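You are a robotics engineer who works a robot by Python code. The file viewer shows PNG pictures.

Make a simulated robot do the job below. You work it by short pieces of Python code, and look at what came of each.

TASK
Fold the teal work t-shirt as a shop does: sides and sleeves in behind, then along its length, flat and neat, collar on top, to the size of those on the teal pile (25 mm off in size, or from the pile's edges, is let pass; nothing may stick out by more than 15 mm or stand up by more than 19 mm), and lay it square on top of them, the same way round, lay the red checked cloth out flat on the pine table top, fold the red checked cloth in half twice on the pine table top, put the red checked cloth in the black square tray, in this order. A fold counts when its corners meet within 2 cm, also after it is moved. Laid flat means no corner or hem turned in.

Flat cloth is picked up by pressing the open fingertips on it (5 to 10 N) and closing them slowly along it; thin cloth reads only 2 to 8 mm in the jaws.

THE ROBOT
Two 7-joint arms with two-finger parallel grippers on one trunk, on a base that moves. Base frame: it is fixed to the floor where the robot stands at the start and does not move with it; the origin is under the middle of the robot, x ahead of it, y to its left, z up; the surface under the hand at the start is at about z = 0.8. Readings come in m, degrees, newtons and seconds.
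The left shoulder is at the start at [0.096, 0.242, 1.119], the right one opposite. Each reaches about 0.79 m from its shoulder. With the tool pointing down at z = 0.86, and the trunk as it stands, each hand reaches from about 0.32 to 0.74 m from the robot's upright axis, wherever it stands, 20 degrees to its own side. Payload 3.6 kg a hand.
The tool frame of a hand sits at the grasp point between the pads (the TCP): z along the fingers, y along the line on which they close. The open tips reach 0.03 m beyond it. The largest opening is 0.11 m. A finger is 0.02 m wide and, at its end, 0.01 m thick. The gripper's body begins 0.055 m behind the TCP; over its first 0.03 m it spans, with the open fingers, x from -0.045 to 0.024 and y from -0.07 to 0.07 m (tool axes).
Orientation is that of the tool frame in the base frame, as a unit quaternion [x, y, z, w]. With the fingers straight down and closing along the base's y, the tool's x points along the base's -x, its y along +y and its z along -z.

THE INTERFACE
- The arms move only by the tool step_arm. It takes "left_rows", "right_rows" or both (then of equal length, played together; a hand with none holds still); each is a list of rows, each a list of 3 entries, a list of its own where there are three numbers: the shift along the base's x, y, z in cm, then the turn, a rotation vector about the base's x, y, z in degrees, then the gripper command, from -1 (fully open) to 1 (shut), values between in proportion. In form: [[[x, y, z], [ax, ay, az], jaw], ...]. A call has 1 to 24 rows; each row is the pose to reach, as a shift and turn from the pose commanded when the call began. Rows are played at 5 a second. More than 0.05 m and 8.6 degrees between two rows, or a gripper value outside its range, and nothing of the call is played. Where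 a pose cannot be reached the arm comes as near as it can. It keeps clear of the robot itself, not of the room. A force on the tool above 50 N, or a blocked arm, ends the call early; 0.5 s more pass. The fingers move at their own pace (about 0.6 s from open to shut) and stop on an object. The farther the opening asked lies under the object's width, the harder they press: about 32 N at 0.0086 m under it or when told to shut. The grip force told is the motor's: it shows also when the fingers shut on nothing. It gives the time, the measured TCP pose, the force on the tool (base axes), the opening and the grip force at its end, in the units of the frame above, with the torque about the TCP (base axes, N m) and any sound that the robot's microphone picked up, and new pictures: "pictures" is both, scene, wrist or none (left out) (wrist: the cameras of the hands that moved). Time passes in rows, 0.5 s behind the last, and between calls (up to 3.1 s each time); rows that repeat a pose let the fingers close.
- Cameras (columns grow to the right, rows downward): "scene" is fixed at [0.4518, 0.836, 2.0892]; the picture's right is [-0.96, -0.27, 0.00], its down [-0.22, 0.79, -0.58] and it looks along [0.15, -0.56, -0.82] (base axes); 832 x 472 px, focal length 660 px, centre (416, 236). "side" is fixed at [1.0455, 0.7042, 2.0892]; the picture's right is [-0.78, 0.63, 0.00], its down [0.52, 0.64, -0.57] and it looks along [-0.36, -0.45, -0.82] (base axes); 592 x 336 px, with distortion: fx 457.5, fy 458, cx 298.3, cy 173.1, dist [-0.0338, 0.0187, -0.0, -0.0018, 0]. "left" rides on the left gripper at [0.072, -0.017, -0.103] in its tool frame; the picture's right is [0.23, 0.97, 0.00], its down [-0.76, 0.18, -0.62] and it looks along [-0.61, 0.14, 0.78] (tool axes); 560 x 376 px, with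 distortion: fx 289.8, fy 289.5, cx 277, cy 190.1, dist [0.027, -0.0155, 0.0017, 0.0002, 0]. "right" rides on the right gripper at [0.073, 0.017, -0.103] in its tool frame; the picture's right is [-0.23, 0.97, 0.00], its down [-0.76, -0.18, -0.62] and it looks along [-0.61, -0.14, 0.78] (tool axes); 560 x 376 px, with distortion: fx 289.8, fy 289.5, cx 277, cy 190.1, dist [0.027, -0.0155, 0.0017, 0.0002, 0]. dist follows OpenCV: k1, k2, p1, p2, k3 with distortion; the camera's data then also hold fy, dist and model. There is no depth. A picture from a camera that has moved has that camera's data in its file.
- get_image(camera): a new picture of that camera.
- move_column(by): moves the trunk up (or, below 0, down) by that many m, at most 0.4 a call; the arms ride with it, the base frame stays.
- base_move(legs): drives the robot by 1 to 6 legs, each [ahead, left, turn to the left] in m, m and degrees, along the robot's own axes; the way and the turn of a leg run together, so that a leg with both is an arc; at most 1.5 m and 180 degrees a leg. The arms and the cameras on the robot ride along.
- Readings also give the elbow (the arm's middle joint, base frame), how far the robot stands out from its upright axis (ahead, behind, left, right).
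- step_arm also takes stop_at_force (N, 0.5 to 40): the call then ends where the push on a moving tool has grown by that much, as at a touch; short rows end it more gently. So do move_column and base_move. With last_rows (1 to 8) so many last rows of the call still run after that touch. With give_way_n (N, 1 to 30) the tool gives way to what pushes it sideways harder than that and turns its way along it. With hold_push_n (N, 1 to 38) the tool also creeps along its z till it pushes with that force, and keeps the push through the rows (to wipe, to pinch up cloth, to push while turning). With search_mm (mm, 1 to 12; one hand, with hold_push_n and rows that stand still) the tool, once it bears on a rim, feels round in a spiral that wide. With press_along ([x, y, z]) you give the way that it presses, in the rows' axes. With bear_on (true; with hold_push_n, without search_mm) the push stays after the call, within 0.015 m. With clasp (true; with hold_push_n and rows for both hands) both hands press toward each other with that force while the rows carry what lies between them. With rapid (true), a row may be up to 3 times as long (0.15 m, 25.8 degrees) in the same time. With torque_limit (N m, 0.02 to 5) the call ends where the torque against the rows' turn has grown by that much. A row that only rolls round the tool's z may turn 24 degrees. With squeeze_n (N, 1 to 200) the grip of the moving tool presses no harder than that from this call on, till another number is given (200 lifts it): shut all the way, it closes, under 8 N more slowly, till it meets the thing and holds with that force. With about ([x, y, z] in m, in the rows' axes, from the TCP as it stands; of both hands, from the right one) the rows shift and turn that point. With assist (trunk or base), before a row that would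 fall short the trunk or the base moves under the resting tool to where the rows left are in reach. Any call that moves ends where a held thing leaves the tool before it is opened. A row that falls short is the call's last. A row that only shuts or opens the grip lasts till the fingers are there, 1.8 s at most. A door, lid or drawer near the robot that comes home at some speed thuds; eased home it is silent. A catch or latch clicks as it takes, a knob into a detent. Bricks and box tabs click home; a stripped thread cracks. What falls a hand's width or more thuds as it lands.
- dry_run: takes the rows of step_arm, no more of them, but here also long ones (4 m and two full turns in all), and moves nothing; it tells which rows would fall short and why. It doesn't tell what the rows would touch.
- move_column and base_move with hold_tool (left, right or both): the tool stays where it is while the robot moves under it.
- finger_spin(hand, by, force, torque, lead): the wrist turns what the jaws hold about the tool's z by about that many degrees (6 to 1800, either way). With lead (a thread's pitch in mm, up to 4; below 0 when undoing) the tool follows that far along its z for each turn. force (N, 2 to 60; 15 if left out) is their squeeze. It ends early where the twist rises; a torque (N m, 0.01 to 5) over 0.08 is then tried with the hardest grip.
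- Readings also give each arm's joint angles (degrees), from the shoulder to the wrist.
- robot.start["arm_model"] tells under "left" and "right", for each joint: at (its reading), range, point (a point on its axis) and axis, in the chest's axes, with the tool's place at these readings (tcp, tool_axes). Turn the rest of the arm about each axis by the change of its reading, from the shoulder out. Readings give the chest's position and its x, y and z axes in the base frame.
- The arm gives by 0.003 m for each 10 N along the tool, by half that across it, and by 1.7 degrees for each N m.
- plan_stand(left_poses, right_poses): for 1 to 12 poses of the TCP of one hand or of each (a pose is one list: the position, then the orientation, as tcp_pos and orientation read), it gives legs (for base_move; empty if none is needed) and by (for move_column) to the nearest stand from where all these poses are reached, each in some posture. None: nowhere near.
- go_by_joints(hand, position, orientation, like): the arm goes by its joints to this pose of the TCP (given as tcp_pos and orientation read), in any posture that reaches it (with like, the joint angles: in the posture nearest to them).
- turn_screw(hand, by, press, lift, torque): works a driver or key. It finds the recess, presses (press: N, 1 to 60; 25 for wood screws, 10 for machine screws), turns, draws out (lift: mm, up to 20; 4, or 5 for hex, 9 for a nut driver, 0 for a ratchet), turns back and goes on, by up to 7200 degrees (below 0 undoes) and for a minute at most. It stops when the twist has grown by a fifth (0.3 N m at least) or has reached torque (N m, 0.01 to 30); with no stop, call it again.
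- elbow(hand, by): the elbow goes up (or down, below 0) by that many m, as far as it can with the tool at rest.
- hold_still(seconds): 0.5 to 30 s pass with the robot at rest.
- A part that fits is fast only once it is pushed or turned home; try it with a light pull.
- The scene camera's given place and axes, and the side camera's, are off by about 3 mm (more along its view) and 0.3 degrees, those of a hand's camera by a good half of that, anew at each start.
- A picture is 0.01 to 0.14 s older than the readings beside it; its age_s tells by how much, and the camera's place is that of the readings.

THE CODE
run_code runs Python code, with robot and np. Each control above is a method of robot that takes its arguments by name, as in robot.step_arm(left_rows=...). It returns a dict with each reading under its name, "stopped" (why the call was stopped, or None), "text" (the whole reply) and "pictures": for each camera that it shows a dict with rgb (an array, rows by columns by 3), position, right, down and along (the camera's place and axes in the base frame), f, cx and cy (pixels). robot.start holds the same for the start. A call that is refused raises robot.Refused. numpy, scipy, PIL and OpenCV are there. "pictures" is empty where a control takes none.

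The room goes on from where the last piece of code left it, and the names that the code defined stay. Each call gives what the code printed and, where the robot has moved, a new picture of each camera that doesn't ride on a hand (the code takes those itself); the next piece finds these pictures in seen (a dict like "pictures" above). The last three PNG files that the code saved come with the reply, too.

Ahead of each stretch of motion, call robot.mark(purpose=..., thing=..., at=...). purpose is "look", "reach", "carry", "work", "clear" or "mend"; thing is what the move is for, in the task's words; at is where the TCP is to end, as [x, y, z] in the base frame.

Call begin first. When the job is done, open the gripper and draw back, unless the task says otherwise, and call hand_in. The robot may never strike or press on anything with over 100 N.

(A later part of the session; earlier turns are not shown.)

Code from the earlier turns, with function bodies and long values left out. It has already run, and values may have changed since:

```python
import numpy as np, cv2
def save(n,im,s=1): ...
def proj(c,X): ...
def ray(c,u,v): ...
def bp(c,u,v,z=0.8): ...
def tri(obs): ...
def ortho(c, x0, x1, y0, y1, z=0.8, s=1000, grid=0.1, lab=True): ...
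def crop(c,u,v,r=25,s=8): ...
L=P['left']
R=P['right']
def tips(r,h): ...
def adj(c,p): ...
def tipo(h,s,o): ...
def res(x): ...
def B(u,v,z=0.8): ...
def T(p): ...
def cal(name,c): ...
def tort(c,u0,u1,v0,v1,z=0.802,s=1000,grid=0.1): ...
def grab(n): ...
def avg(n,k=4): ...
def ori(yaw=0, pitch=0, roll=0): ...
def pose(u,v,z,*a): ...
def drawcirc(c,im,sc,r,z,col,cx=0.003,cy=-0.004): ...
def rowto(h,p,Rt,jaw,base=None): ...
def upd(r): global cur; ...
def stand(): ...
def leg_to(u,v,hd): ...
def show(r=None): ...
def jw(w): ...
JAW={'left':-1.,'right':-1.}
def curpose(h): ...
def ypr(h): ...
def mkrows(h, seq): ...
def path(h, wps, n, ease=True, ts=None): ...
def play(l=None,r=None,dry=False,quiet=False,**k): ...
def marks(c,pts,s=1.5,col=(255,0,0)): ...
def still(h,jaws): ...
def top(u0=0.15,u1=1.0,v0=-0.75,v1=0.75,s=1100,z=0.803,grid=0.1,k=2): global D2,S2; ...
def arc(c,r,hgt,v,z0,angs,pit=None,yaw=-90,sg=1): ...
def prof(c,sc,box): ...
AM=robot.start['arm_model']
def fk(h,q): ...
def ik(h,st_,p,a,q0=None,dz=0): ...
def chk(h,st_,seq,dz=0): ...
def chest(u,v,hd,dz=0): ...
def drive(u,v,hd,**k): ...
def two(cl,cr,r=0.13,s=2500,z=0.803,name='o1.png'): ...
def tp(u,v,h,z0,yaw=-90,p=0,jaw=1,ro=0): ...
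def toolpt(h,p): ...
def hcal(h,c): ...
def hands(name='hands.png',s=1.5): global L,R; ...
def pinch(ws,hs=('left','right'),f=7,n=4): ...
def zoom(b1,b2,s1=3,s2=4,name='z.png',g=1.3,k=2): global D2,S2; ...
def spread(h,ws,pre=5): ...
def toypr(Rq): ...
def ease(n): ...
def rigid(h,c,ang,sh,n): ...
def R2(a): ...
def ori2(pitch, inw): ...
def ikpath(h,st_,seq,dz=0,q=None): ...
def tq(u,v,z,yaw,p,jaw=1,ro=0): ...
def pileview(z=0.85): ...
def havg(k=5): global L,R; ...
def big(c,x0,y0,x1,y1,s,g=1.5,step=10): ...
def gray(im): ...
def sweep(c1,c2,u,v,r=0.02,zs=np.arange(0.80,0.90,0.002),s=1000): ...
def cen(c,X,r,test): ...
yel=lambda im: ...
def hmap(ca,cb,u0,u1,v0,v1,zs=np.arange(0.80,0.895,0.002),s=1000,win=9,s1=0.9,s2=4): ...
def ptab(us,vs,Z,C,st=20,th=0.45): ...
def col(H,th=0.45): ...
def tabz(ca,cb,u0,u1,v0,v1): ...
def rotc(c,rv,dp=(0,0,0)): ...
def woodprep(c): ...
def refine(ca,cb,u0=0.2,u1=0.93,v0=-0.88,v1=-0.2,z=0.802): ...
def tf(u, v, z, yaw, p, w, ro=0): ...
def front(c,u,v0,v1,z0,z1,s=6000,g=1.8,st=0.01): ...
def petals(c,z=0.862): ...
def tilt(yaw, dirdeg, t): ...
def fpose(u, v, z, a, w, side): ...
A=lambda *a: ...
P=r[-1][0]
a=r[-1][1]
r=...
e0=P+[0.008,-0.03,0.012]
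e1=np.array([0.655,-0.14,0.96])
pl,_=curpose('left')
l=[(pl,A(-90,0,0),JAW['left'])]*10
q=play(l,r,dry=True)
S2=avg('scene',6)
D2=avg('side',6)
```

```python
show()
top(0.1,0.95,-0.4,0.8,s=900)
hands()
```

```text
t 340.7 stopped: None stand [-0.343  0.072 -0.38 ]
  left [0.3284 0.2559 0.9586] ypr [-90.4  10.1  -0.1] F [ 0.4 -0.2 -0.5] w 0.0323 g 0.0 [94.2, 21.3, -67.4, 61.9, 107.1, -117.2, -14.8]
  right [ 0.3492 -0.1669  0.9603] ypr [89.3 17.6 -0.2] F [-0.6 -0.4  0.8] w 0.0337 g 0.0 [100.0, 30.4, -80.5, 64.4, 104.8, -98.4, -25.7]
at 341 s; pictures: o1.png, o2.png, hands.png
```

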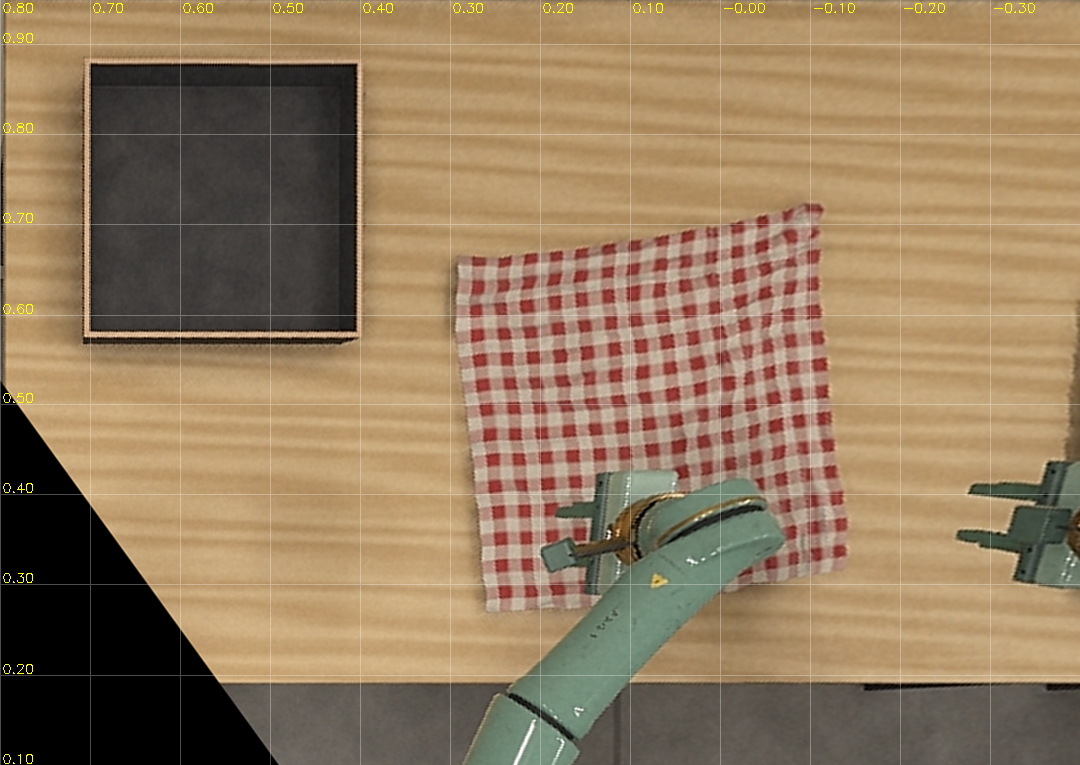

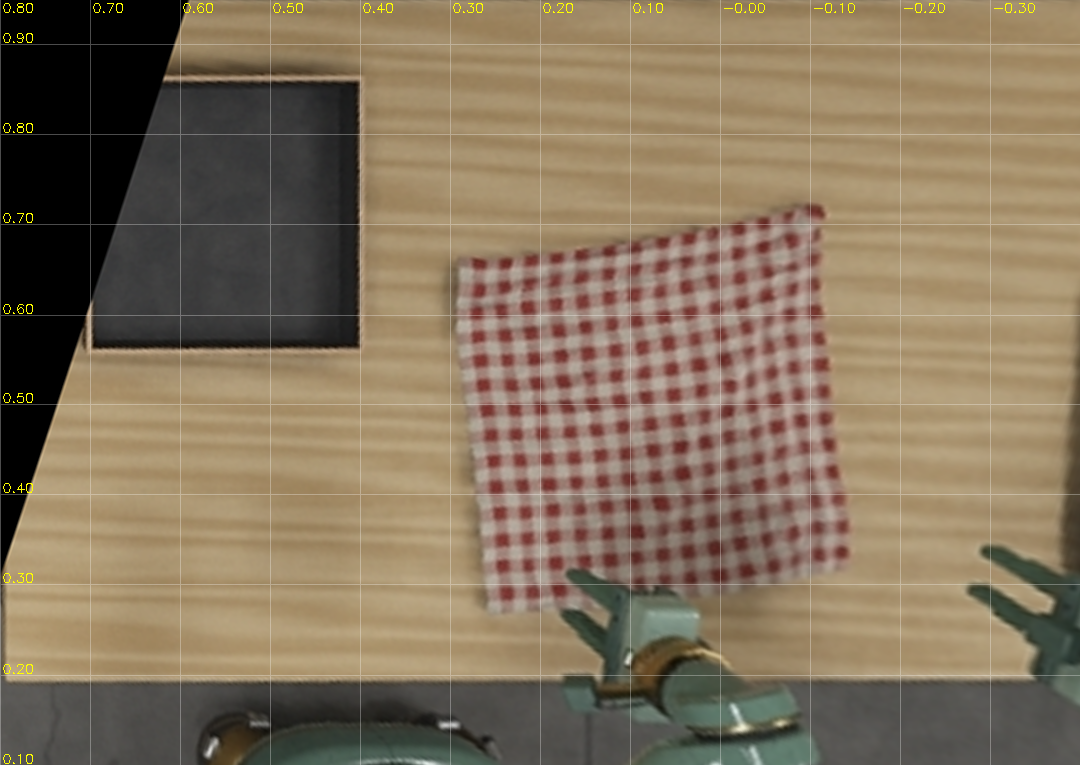

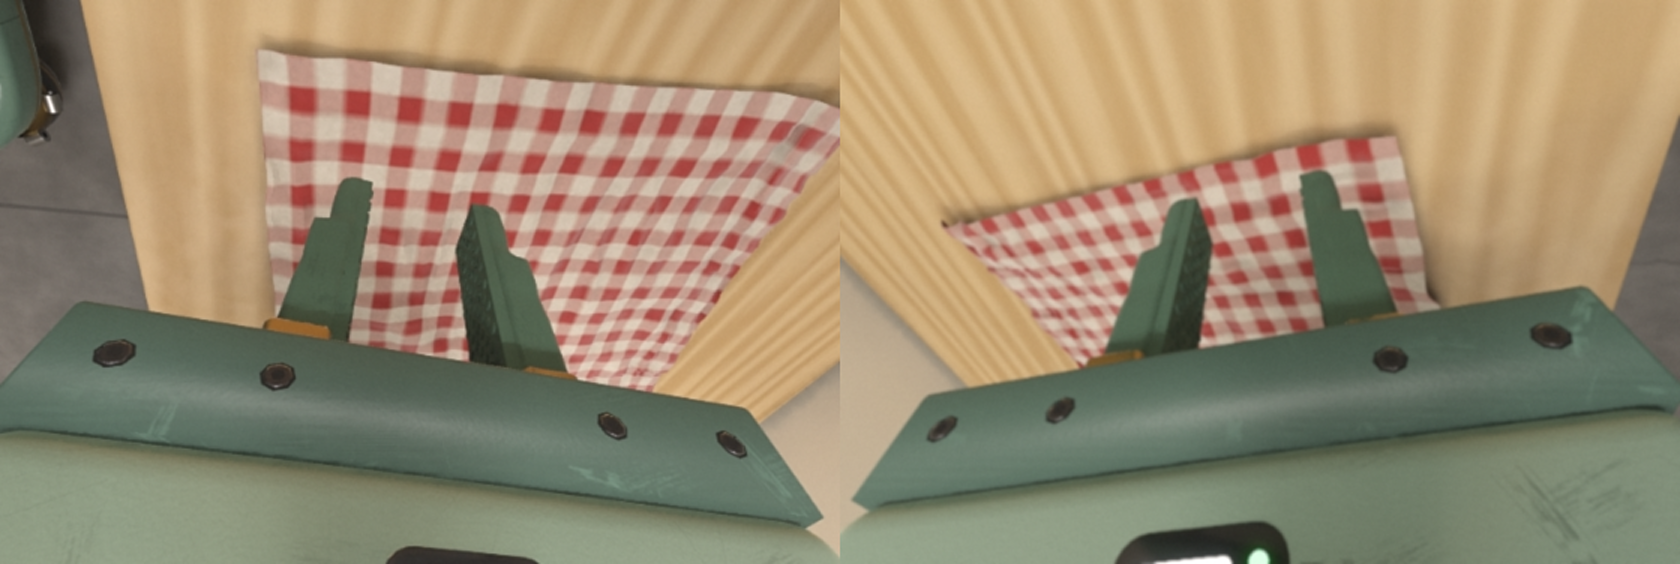

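```python
havg(4)
a=tort(L,0.17,0.42,0.12,0.34,z=0.804,s=3000,grid=0.02);b=tort(R,0.17,0.42,-0.2,0.02,z=0.804,s=3000,grid=0.02)
save('z.png',np.hstack([a,b]))
PL=np.array([0.316,0.247]);PR=np.array([0.361,-0.107])
l=path('left',[tq(*PL,0.83,-83,8,1),tq(*PL,0.809,-83,8,1)],7);r=path('right',[tq(*PR,0.83,97,12,1),tq(*PR,0.809,97,12,1)],7)
q=play(l,r,dry=True)
st=(-0.343,0.072,-0.38)
for h,v,y in(('left',0.262,-90),('right',-0.125,90)):
    seq=[(A(0.21,v,0.835),(y,8,0)),(A(0.17,v,0.87),(y,35,0)),(A(0.12,v,0.83),(y,65,0)),(A(0.12,v,0.80),(y,78,0)),(A(0.163,v,0.80),(y,78,0)),(A(0.2,v,0.88),(y,55,0)),(A(0.28,v,0.97),(y,30,0))]
    chk(h,st,seq)
print(AM['left']['range'])
```

```text
every row is in reach
   left [0.21  0.262 0.835] (-90, 8, 0) [  77.   38.  -72.   96.   99. -108.   -1.] 0.0 0.0
   left [0.17  0.262 0.87 ] (-90, 35, 0) [  69.   49.  -71.  126.   68. -104.   14.] 0.0 0.0
   left [0.12  0.262 0.83 ] (-90, 65, 0) [ 54.  53. -88. 134.   8. -98.  32.] 0.0 0.0
   left [0.12  0.262 0.8  ] (-90, 78, 0) [ 50.  49. -95. 123. -15. -97.  43.] 0.0 0.0
   left [0.163 0.262 0.8  ] (-90, 78, 0) [ 54.  47. -94. 117. -13. -91.  42.] 0.0 0.0
   left [0.2   0.262 0.88 ] (-90, 55, 0) [ 74.  50. -85. 126.  38. -92.  22.] 0.0 0.0
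   left [0.28  0.262 0.97 ] (-90, 30, 0) [  92.   39.  -74.   98.   90. -102.   -2.] 0.0 0.0
   right [ 0.21  -0.125  0.835] (90, 8, 0) [ 89.  39. -89.  95. 101. -95.  -4.] 0.0 0.0
   right [ 0.17  -0.125  0.87 ] (90, 35, 0) [ 83.  50. -87. 125.  67. -94.  17.] 0.0 0.0
   right [ 0.12  -0.125  0.83 ] (90, 65, 0) [  65.   53. -101.  133.   10.  -99.   40.] 0.0 0.0
   right [ 0.12  -0.125  0.8  ] (90, 78, 0) [  60.   49. -106.  123.  -11. -102.   51.] 0.0 0.0
   right [ 0.163 -0.125  0.8  ] (90, 78, 0) [  64.   47. -105.  117.   -9.  -95.   49.] 0.0 0.0
   right [ 0.2   -0.125  0.88 ] (90, 55, 0) [ 85.  51. -97. 126.  38. -88.  27.] 0.0 0.0
   right [ 0.28  -0.125  0.97 ] (90, 30, 0) [100.  40. -84.  98.  92. -94.  -3.] 0.0 0.0
[[-66.0, 170.0], [-23.0, 147.0], [-147.0, 147.0], [2.0, 144.0], [-164.0, 164.0], [-164.0, 164.0], [-172.0, 172.0]]
at 341 s; pictures: scene, side, z.png
```

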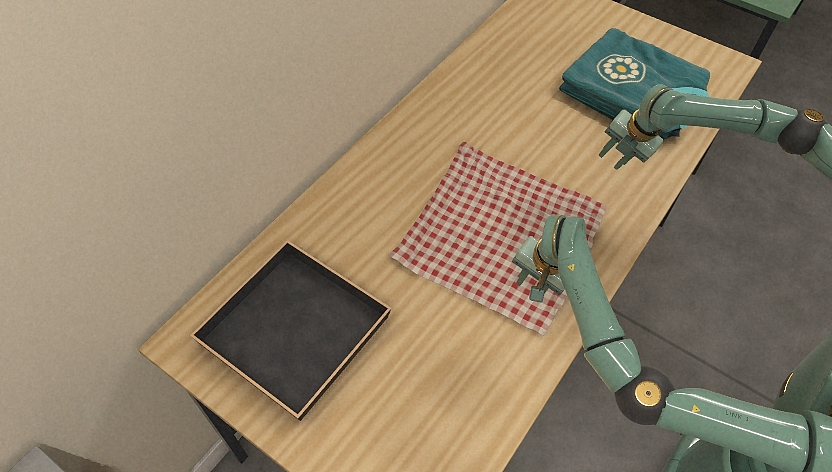

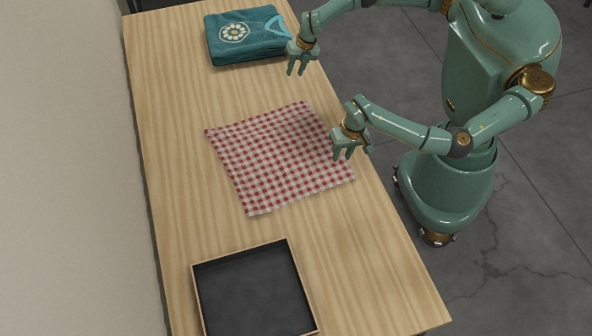

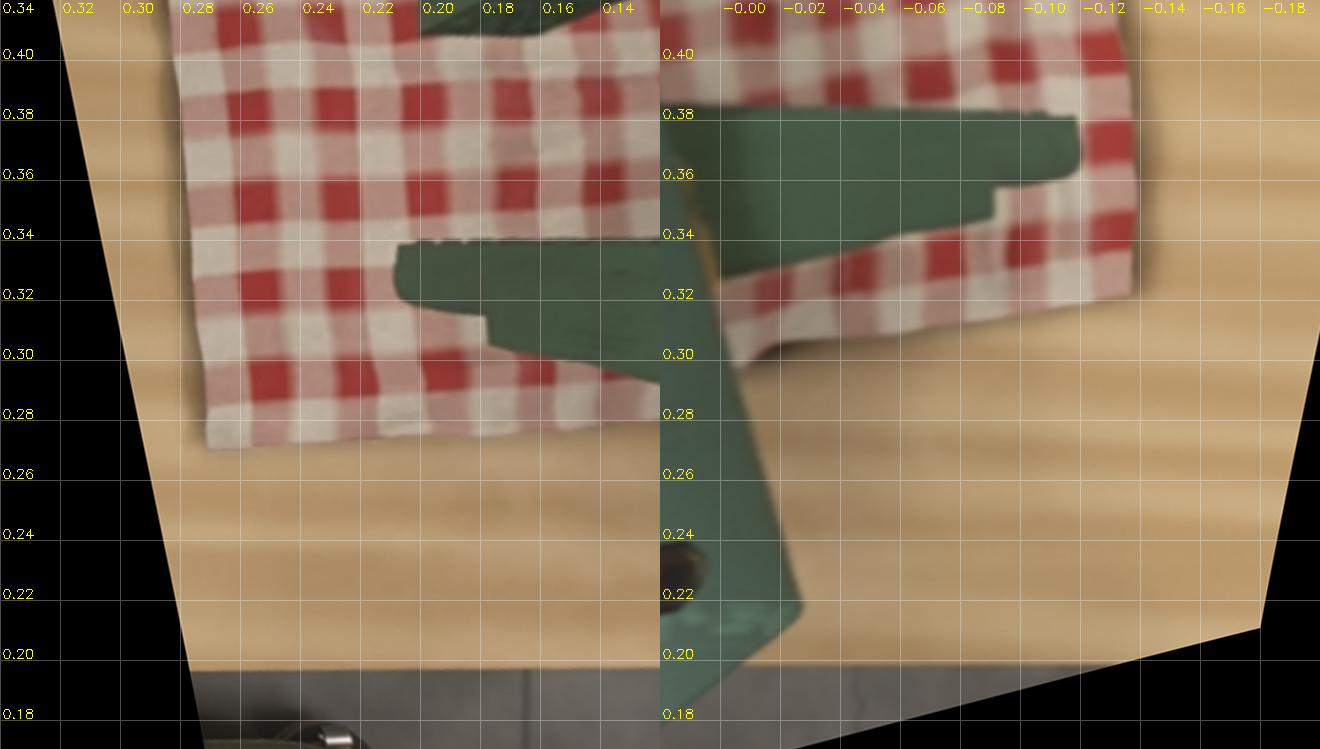

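```python
robot.mark(purpose='reach',thing='red checked cloth',at=[float(x) for x in B(*PL,0.838)])
q=play(l,r)
havg(3)
a=tort(L,0.17,0.42,0.12,0.34,z=0.804,s=3000,grid=0.02);b=tort(R,0.17,0.42,-0.2,0.02,z=0.804,s=3000,grid=0.02)
save('z.png',np.hstack([a,b]));save('hands.png',np.hstack([L['rgb'],R['rgb']]),1.5)
```

```text
t 342.5 stopped: None stand [-0.343  0.072 -0.38 ]
  left [0.3117 0.2467 0.8387] ypr [-83.1   8.    0.1] F [ 0.3 -0.2 -0.2] w 0.0 g 25.0 [82.5, 21.0, -69.5, 62.7, 95.5, -104.5, -12.2]
  right [ 0.3545 -0.1068  0.8383] ypr [97.  12.1 -0.2] F [-0.4  0.   0.6] w 0.0 g 24.9 [89.4, 16.6, -81.1, 47.9, 97.4, -89.6, -38.9]
  >> ["left joints allow a turn about the tool's z of: [160.0, -180.0]", "right joints allow a turn about the tool's z of: [210.0, -130.0]"]
at 342 s; pictures: scene, side, z.png, hands.png
```

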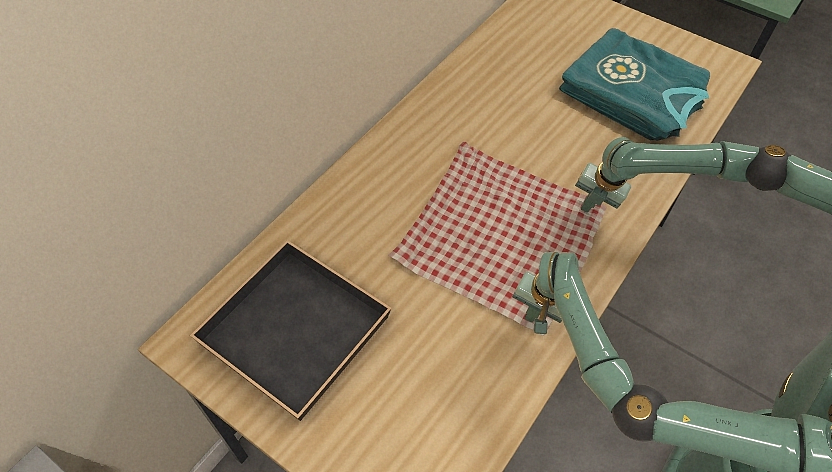

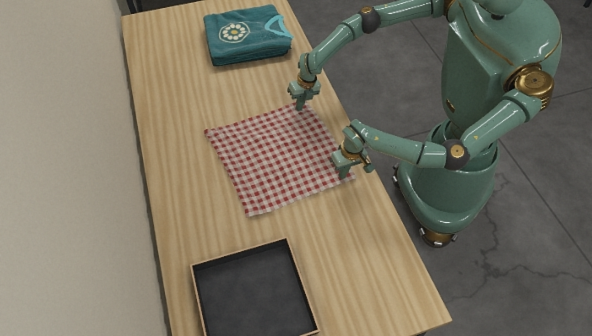

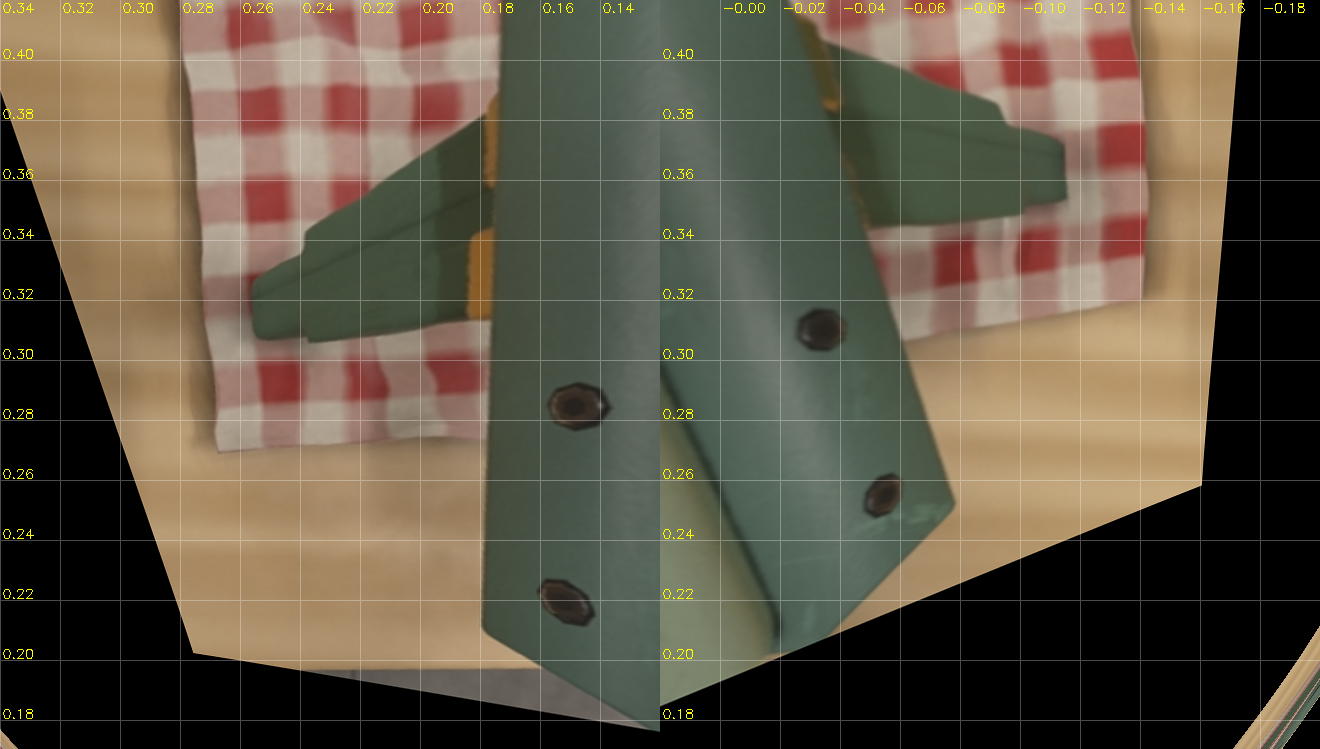

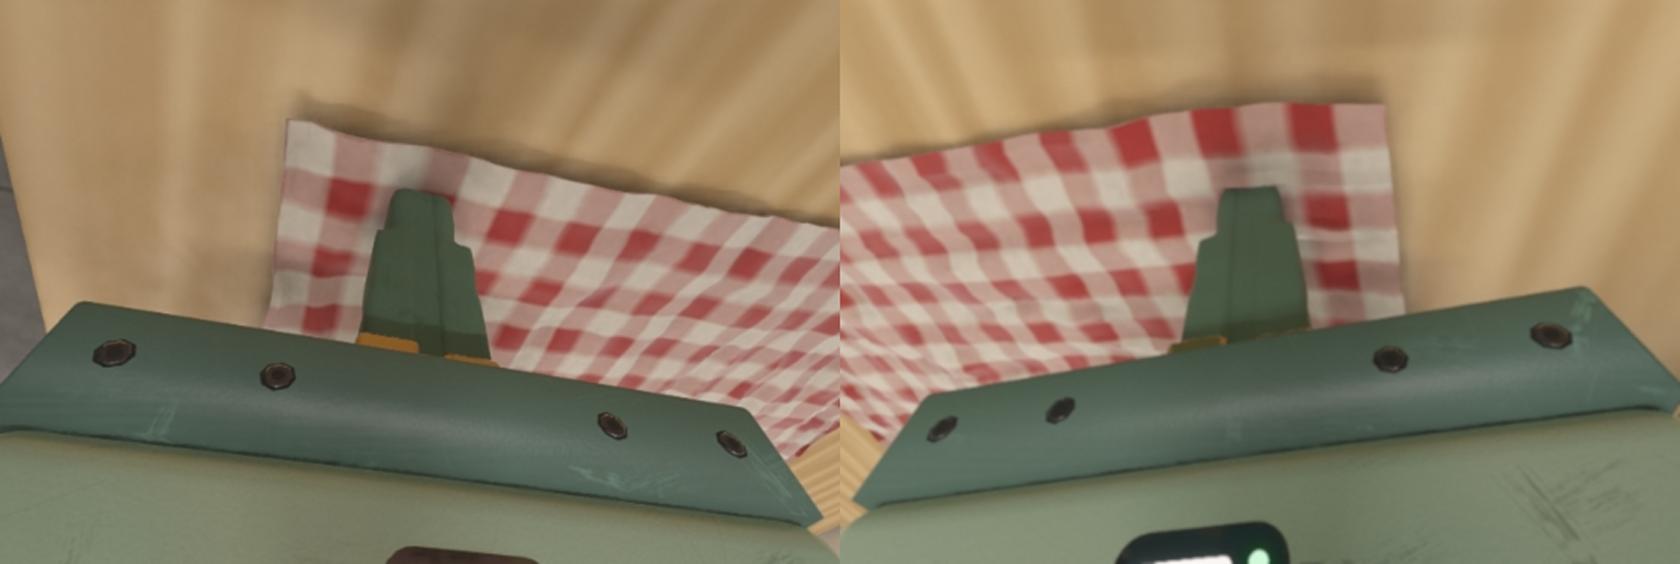

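```python
robot.mark(purpose='work',thing='red checked cloth',at=[float(x) for x in B(0.216,0.249,0.834)])
def slide(h,d,dyaw,n,pre=4):
    p,_=curpose(h);a=ypr(h)
    return [(p,a,JAW[h])]*pre+[(p+A(d[0],d[1],0)*s,a+A(dyaw,0,0)*s,JAW[h]) for s in ease(n)]
l=slide('left',(-0.096,0.002),-6,12);r=slide('right',(-0.142,-0.003),-7,12)
q=play(l,r,hold_push_n=3.5,press_along=[0,0,-1])
havg(3)
a=tort(L,0.13,0.38,0.12,0.34,z=0.804,s=3000,grid=0.02);b=tort(R,0.13,0.38,-0.2,0.02,z=0.804,s=3000,grid=0.02)
save('z.png',np.hstack([a,b]));save('hands.png',np.hstack([L['rgb'],R['rgb']]),1.5)
S2=avg('scene',2);D2=avg('side',2)
save('o1.png',np.hstack([tort(c,0.1,0.7,-0.25,0.38,z=0.804,s=1200,grid=0.05) for c in (S2,D2)]))
```

```text
t 346.1 stopped: None stand [-0.343  0.072 -0.38 ]
  left [0.2168 0.249  0.8324] ypr [-88.9   8.1   0.1] F [2.1 0.2 5.4] w 0.0 g 24.7 [77.5, 34.8, -72.8, 94.2, 98.2, -108.4, 1.6]
  right [ 0.2131 -0.1099  0.8362] ypr [90.2 12.3  0.1] F [ 1.  -0.5  3.9] w 0.0 g 25.6 [86.7, 39.5, -86.3, 99.1, 95.2, -95.3, -0.6]
  >> ["left joints allow a turn about the tool's z of: [170.0, -170.0]", "right joints allow a turn about the tool's z of: [170.0, -170.0]"]
at 346 s; pictures: scene, side, z.png, hands.png, o1.png
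```

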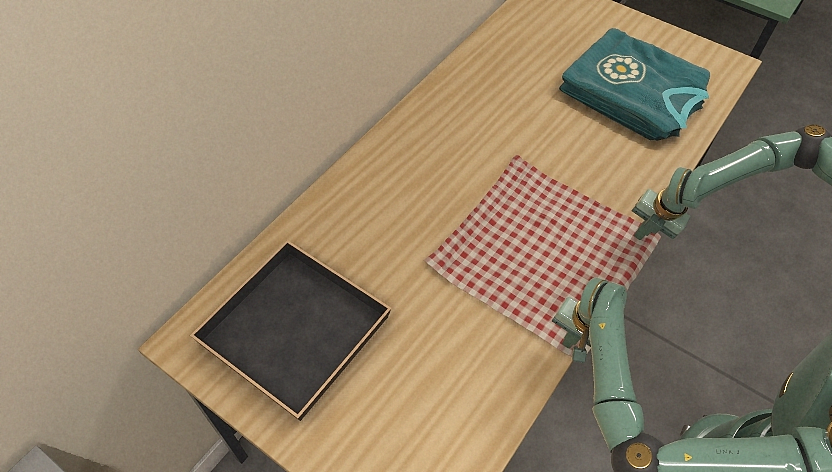

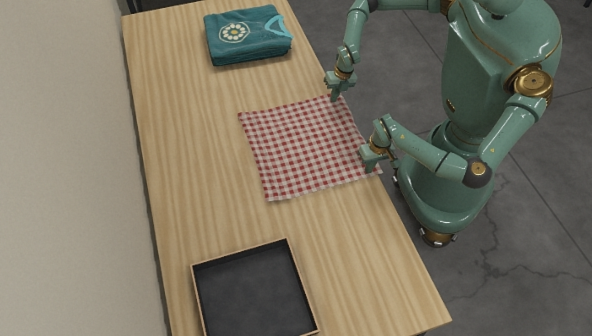

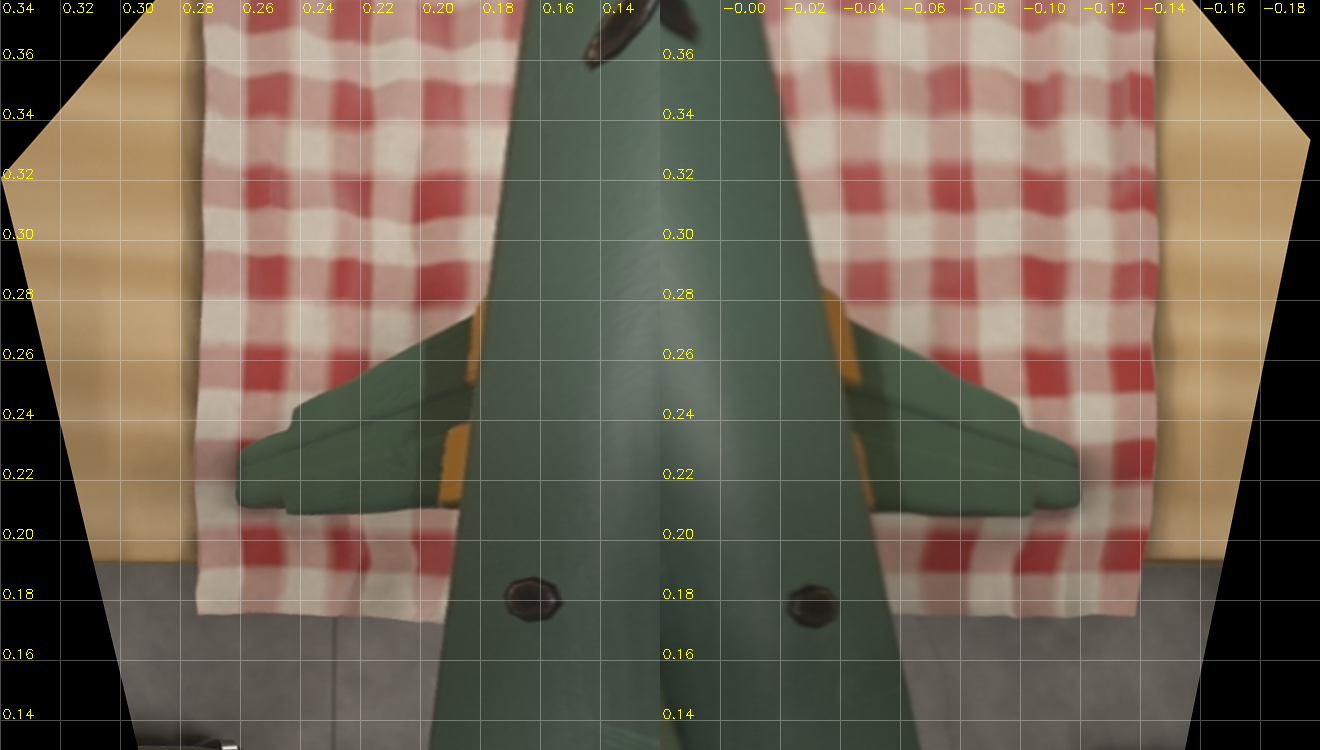

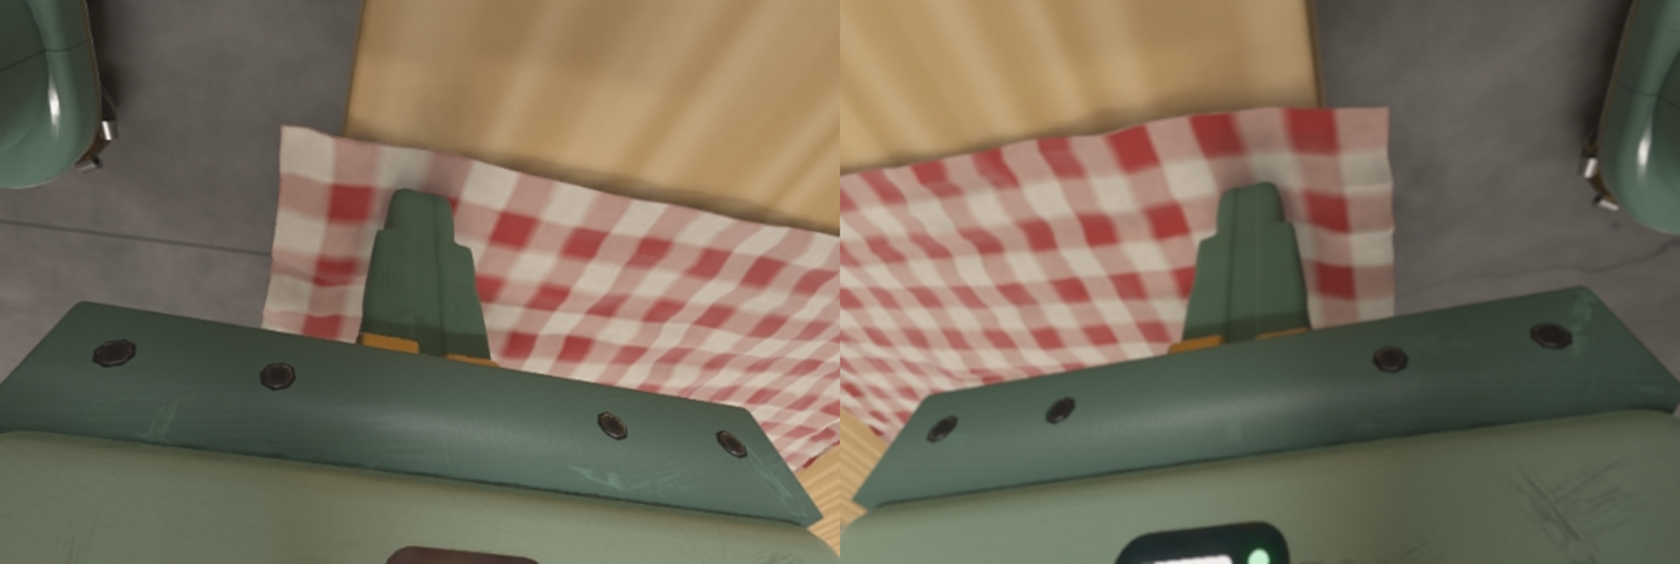

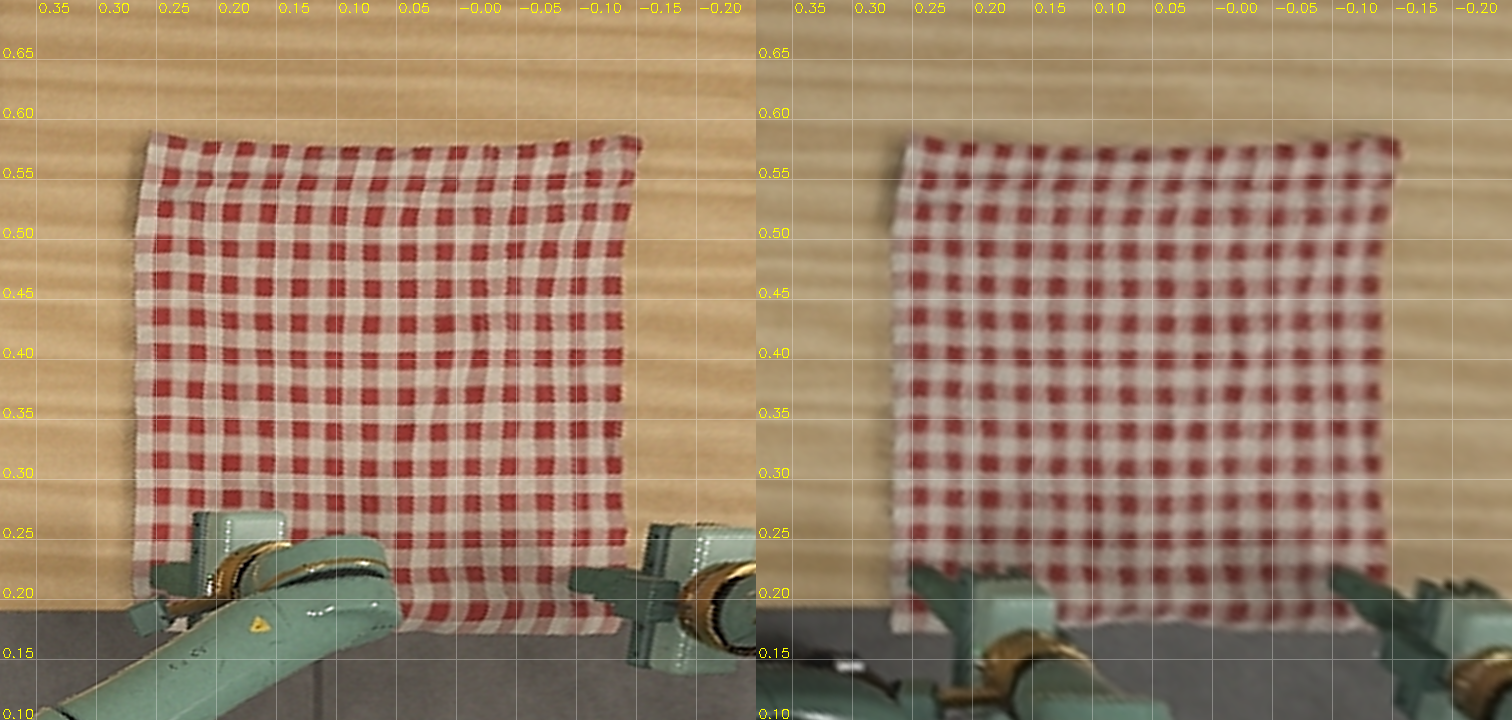

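```python
def tip(h):
    p,q=curpose(h);return p+0.03*T(q.apply([0,0,1]))
VL,VR=0.263,-0.127
def swing(h,v,y):
    p,_=curpose(h);a=ypr(h);t=tip(h)
    w=[(p[0]-0.004,p[1],p[2],*a,1),tq(0.208,t[1],0.826,y,a[1]+5,1),tq(0.167,(t[1]+v)/2,0.842,y,40,jw(0.02)),tq(0.147,v,0.822,y,65,jw(0.032)),tq(0.158,v,0.804,y,77,jw(0.032)),tq(0.168,v,0.804,y,78,jw(0.032))]
    return path(h,w,15,ease=False,ts=A(1,3,7.5,11.3,14,15)/15)
l=swing('left',VL,-90);r=swing('right',VR,90)
q=play(l,r,dry=True)
if 'every row' in q['text']:
    robot.mark(purpose='reach',thing='red checked cloth, near corners',at=[float(x) for x in B(*l[-1][0])])
    q=play(l,r)
    havg(3)
    a=tort(L,0.10,0.30,0.14,0.34,z=0.804,s=3500,grid=0.02);b=tort(R,0.10,0.30,-0.2,0.0,z=0.804,s=3500,grid=0.02)
    save('z.png',np.hstack([a,b]));save('hands.png',np.hstack([L['rgb'],R['rgb']]),1.5)
```

```text
every row is in reach
t 349.7 stopped: None stand [-0.343  0.072 -0.38 ]
  left [0.1376 0.2632 0.8086] ypr [-90.7  78.   -0.6] F [-0.9 -1.4 -1.5] w 0.033 g 0.1 [51.1, 48.8, -92.8, 123.2, -13.5, -95.2, 40.6]
  right [ 0.1382 -0.1268  0.8089] ypr [89.3 77.9 -0.5] F [-1.2  0.4  1.6] w 0.0329 g 0.0 [60.3, 50.6, -103.3, 123.5, -10.4, -98.0, 47.9]
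  >> ["left joints allow a turn about the tool's z of: [260.0, -240.0]", "right joints allow a turn about the tool's z of: [240.0, -260.0]"]
at 350 s; pictures: scene, side, z.png, hands.png
```

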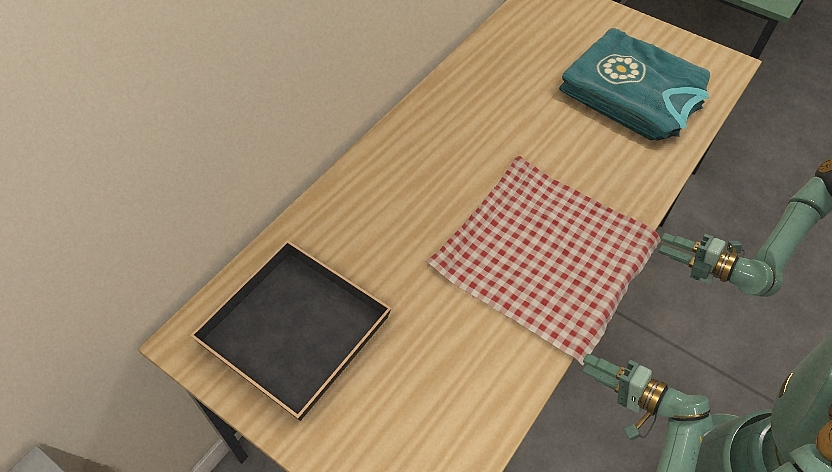

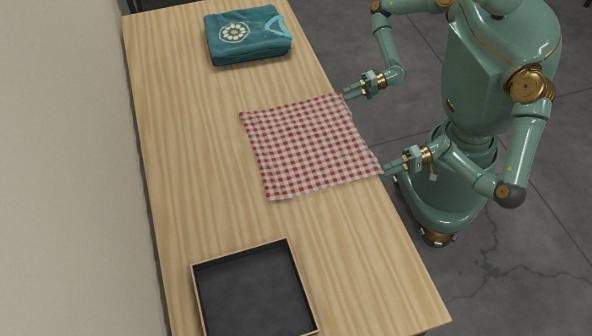

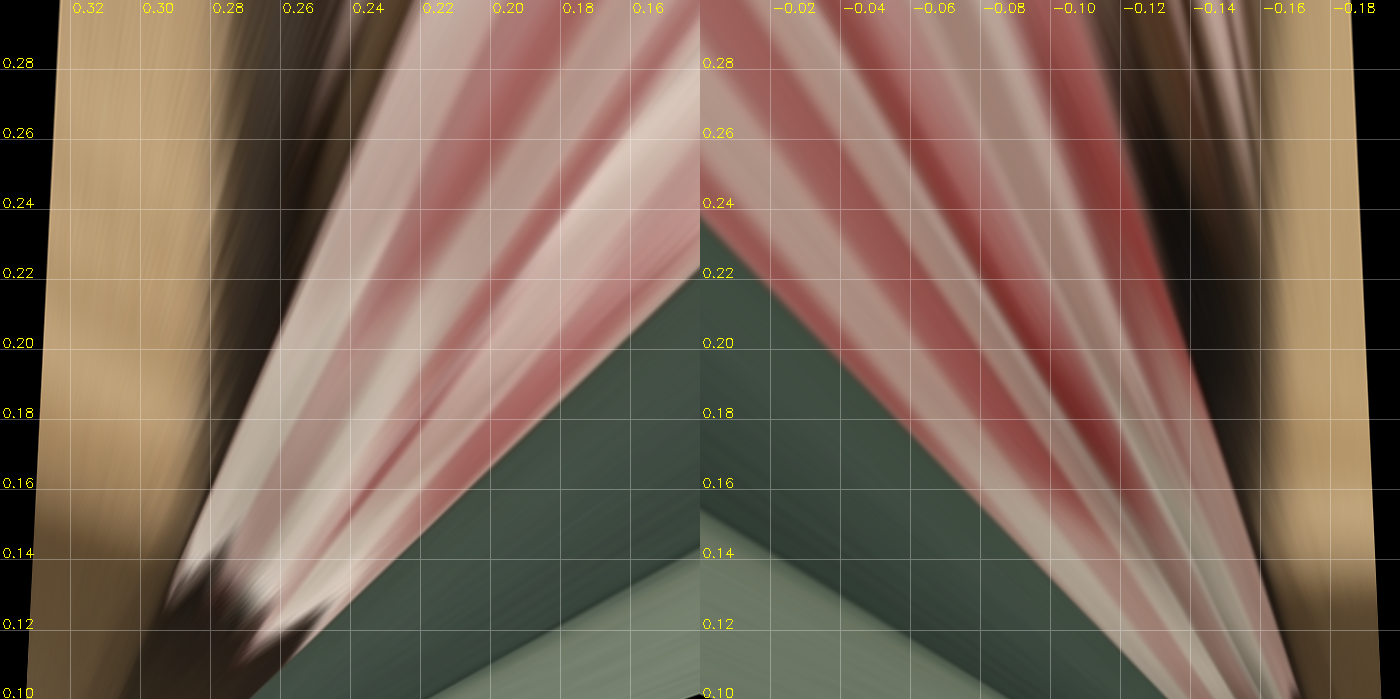

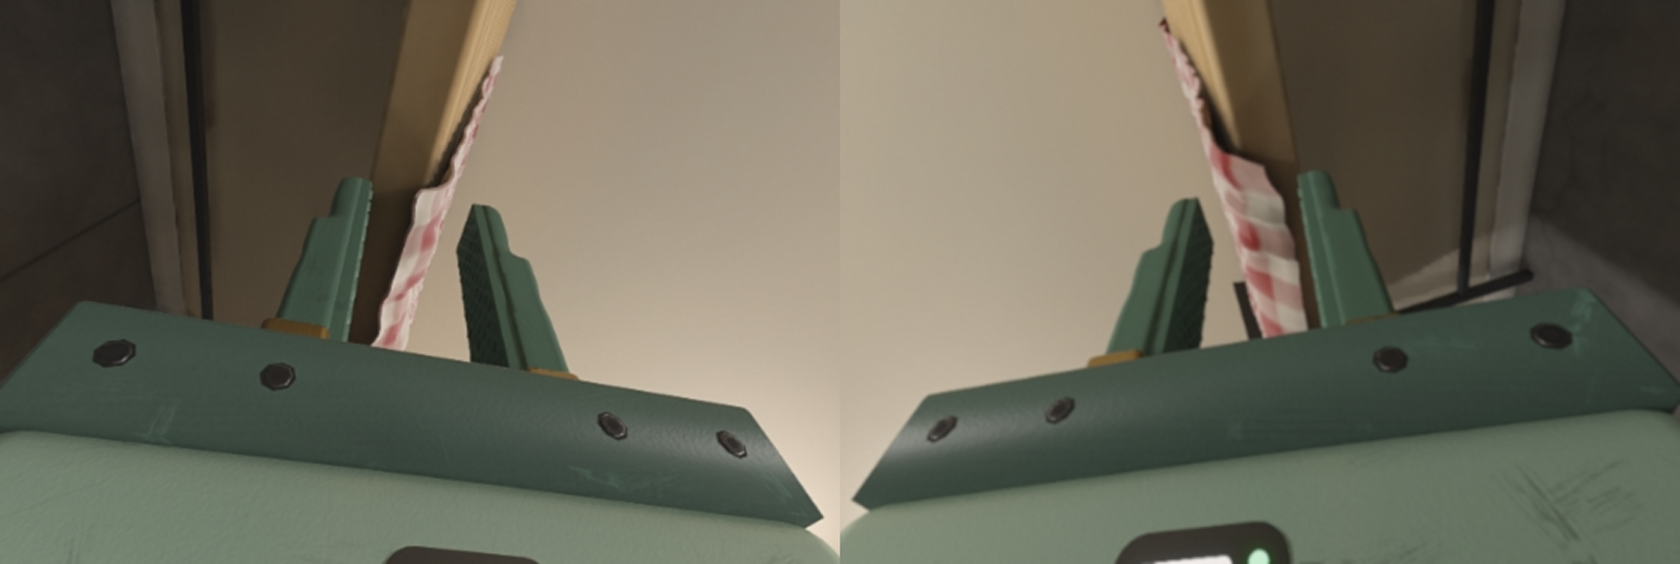

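```python
S2=avg('scene',4);D2=avg('side',4)
ims=[]
for v0,v1 in((0.21,0.31),(-0.18,-0.08)):
    ims.append(np.hstack([tort(c,0.12,0.22,v0,v1,z=z,s=4000,grid=0.02) for c in(S2,D2) for z in(0.802,0.826)]))
save('z.png',np.vstack(ims))
def mk(c,pts,col=(0,255,255),s=3):
    im=cv2.resize(c['rgb'],None,fx=s,fy=s,interpolation=cv2.INTER_CUBIC)
    for p in pts:
        x,y=proj(c,B(*p));cv2.circle(im,(int((x+.5)*s),int((y+.5)*s)),2,col,-1)
    return im
a=mk(L,[(0.193,v,z) for v in np.arange(0.2,0.36,0.01) for z in(0.802,0.777)]+[(0.171,0.275,0.803)])
b=mk(R,[(0.193,v,z) for v in np.arange(-0.22,-0.06,0.01) for z in(0.802,0.777)]+[(0.171,-0.139,0.803)])
save('hands.png',np.hstack([a[0:750,500:1200],b[0:750,500:1200]]))
```

```text
Traceback (most recent call last):
  File "code129", line 5, in <module>
    save('z.png',np.vstack(ims))
                 ~~~~~~~~~^^^^^
ValueError: all the input array dimensions except for the concatenation axis must match exactly, but along dimension 1, the array at index 0 has size 1600 and the array at index 1 has size 1596
at 350 s; pictures: none, as the robot has not moved
```

```python
save('z.png',np.vstack([i[:,:1596] for i in ims]))
def mk(c,pts,col=(0,255,255),s=3):
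    im=cv2.resize(c['rgb'],None,fx=s,fy=s,interpolation=cv2.INTER_CUBIC)
    for p in pts:
        x,y=proj(c,B(*p));cv2.circle(im,(int((x+.5)*s),int((y+.5)*s)),2,col,-1)
    return im
a=mk(L,[(0.193,v,z) for v in np.arange(0.2,0.36,0.01) for z in(0.802,0.777)]+[(0.171,0.275,0.803)])
b=mk(R,[(0.193,v,z) for v in np.arange(-0.22,-0.06,0.01) for z in(0.802,0.777)]+[(0.171,-0.139,0.803)])
save('hands.png',np.hstack([a[0:750,500:1200],b[0:750,500:1200]]))
```

```text
at 350 s; pictures: z.png, hands.png
```

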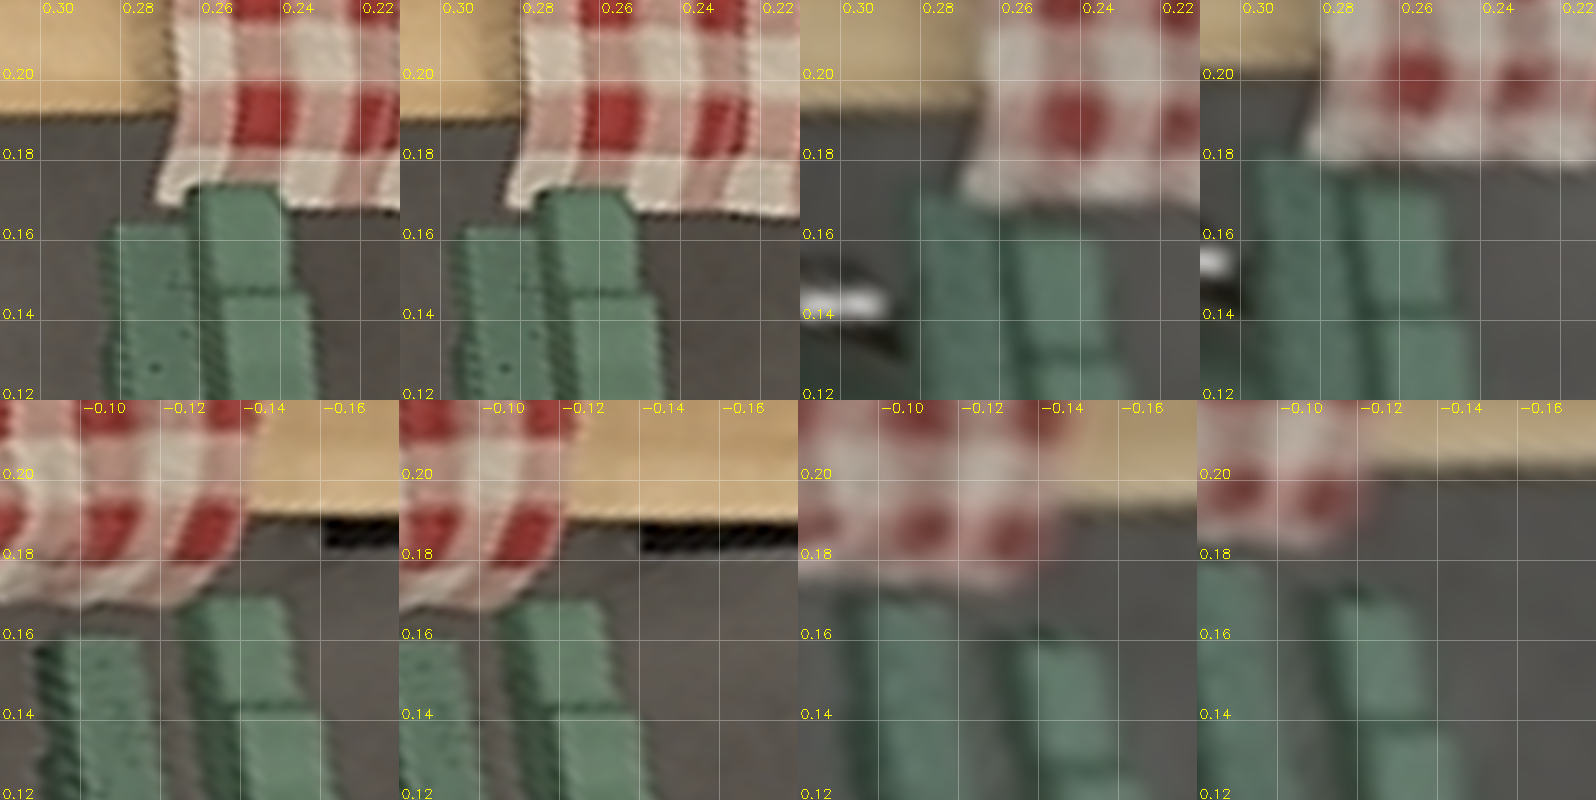

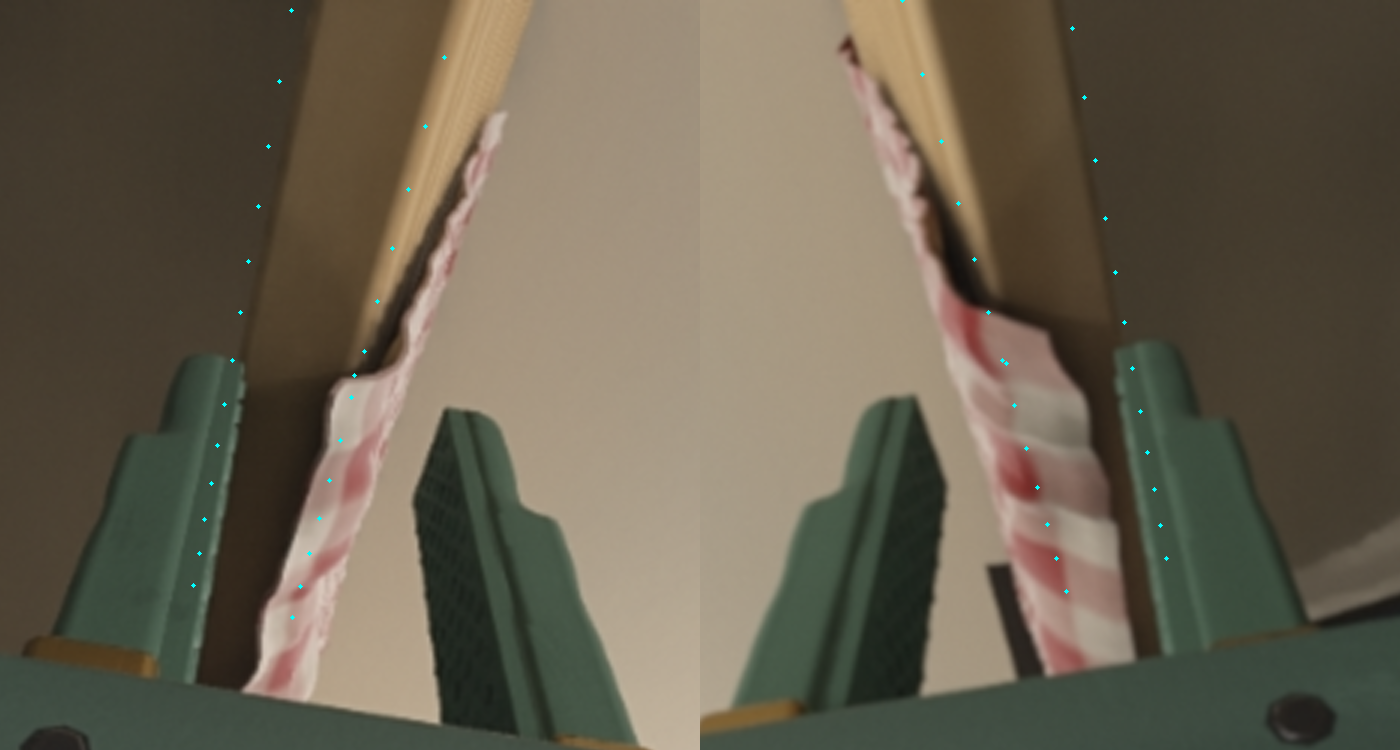

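```python
def goin(h,du,dv,dip):
    p,_=curpose(h);a=ypr(h);j=JAW[h]
    return [(p+A(du*0.2,dv*0.4,-dip),a,j),(p+A(du*0.55,dv*0.8,-dip),a,j),(p+A(du*0.88,dv,-dip*0.6),a,j),(p+A(du,dv,0),a,j),(p+A(du,dv,0.001),a,jw(0.022)),(p+A(du,dv,0.002),a,jw(0.012)),(p+A(du,dv,0.002),a,1),(p+A(du,dv,0.002),a,1)]
l=goin('left',0.020,-0.002,0.0);r=goin('right',0.023,-0.003,0.002)
robot.mark(purpose='reach',thing='red checked cloth, near corners',at=[float(x) for x in B(*l[-1][0])])
q=play(l,r)
havg(3);save('hands.png',np.hstack([L['rgb'],R['rgb']]),1.5)
S2=avg('scene',3);D2=avg('side',3)
ims=[np.hstack([tort(c,0.12,0.26,v0,v0+0.1401,z=0.806,s=3000,grid=0.02) for c in(S2,D2) for v0 in(0.19,-0.2)])]
save('z.png',ims[0])
```

```text
t 351.7 stopped: None stand [-0.343  0.072 -0.38 ]
  left [0.1576 0.2609 0.8106] ypr [-90.1  77.9  -0.1] F [-0.6 -1.4 -0.6] w 0.002 g 31.7 [52.9, 47.7, -91.6, 120.7, -12.0, -92.6, 39.2]
  right [ 0.1614 -0.1304  0.8108] ypr [89.3 77.8 -0.5] F [-1.1  0.6  1.5] w 0.002 g 32.3 [62.5, 50.2, -102.2, 120.7, -9.4, -93.8, 46.7]
  >> ["left joints allow a turn about the tool's z of: [260.0, -240.0]", "right joints allow a turn about the tool's z of: [240.0, -260.0]"]
at 352 s; pictures: scene, side, hands.png, z.png
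```

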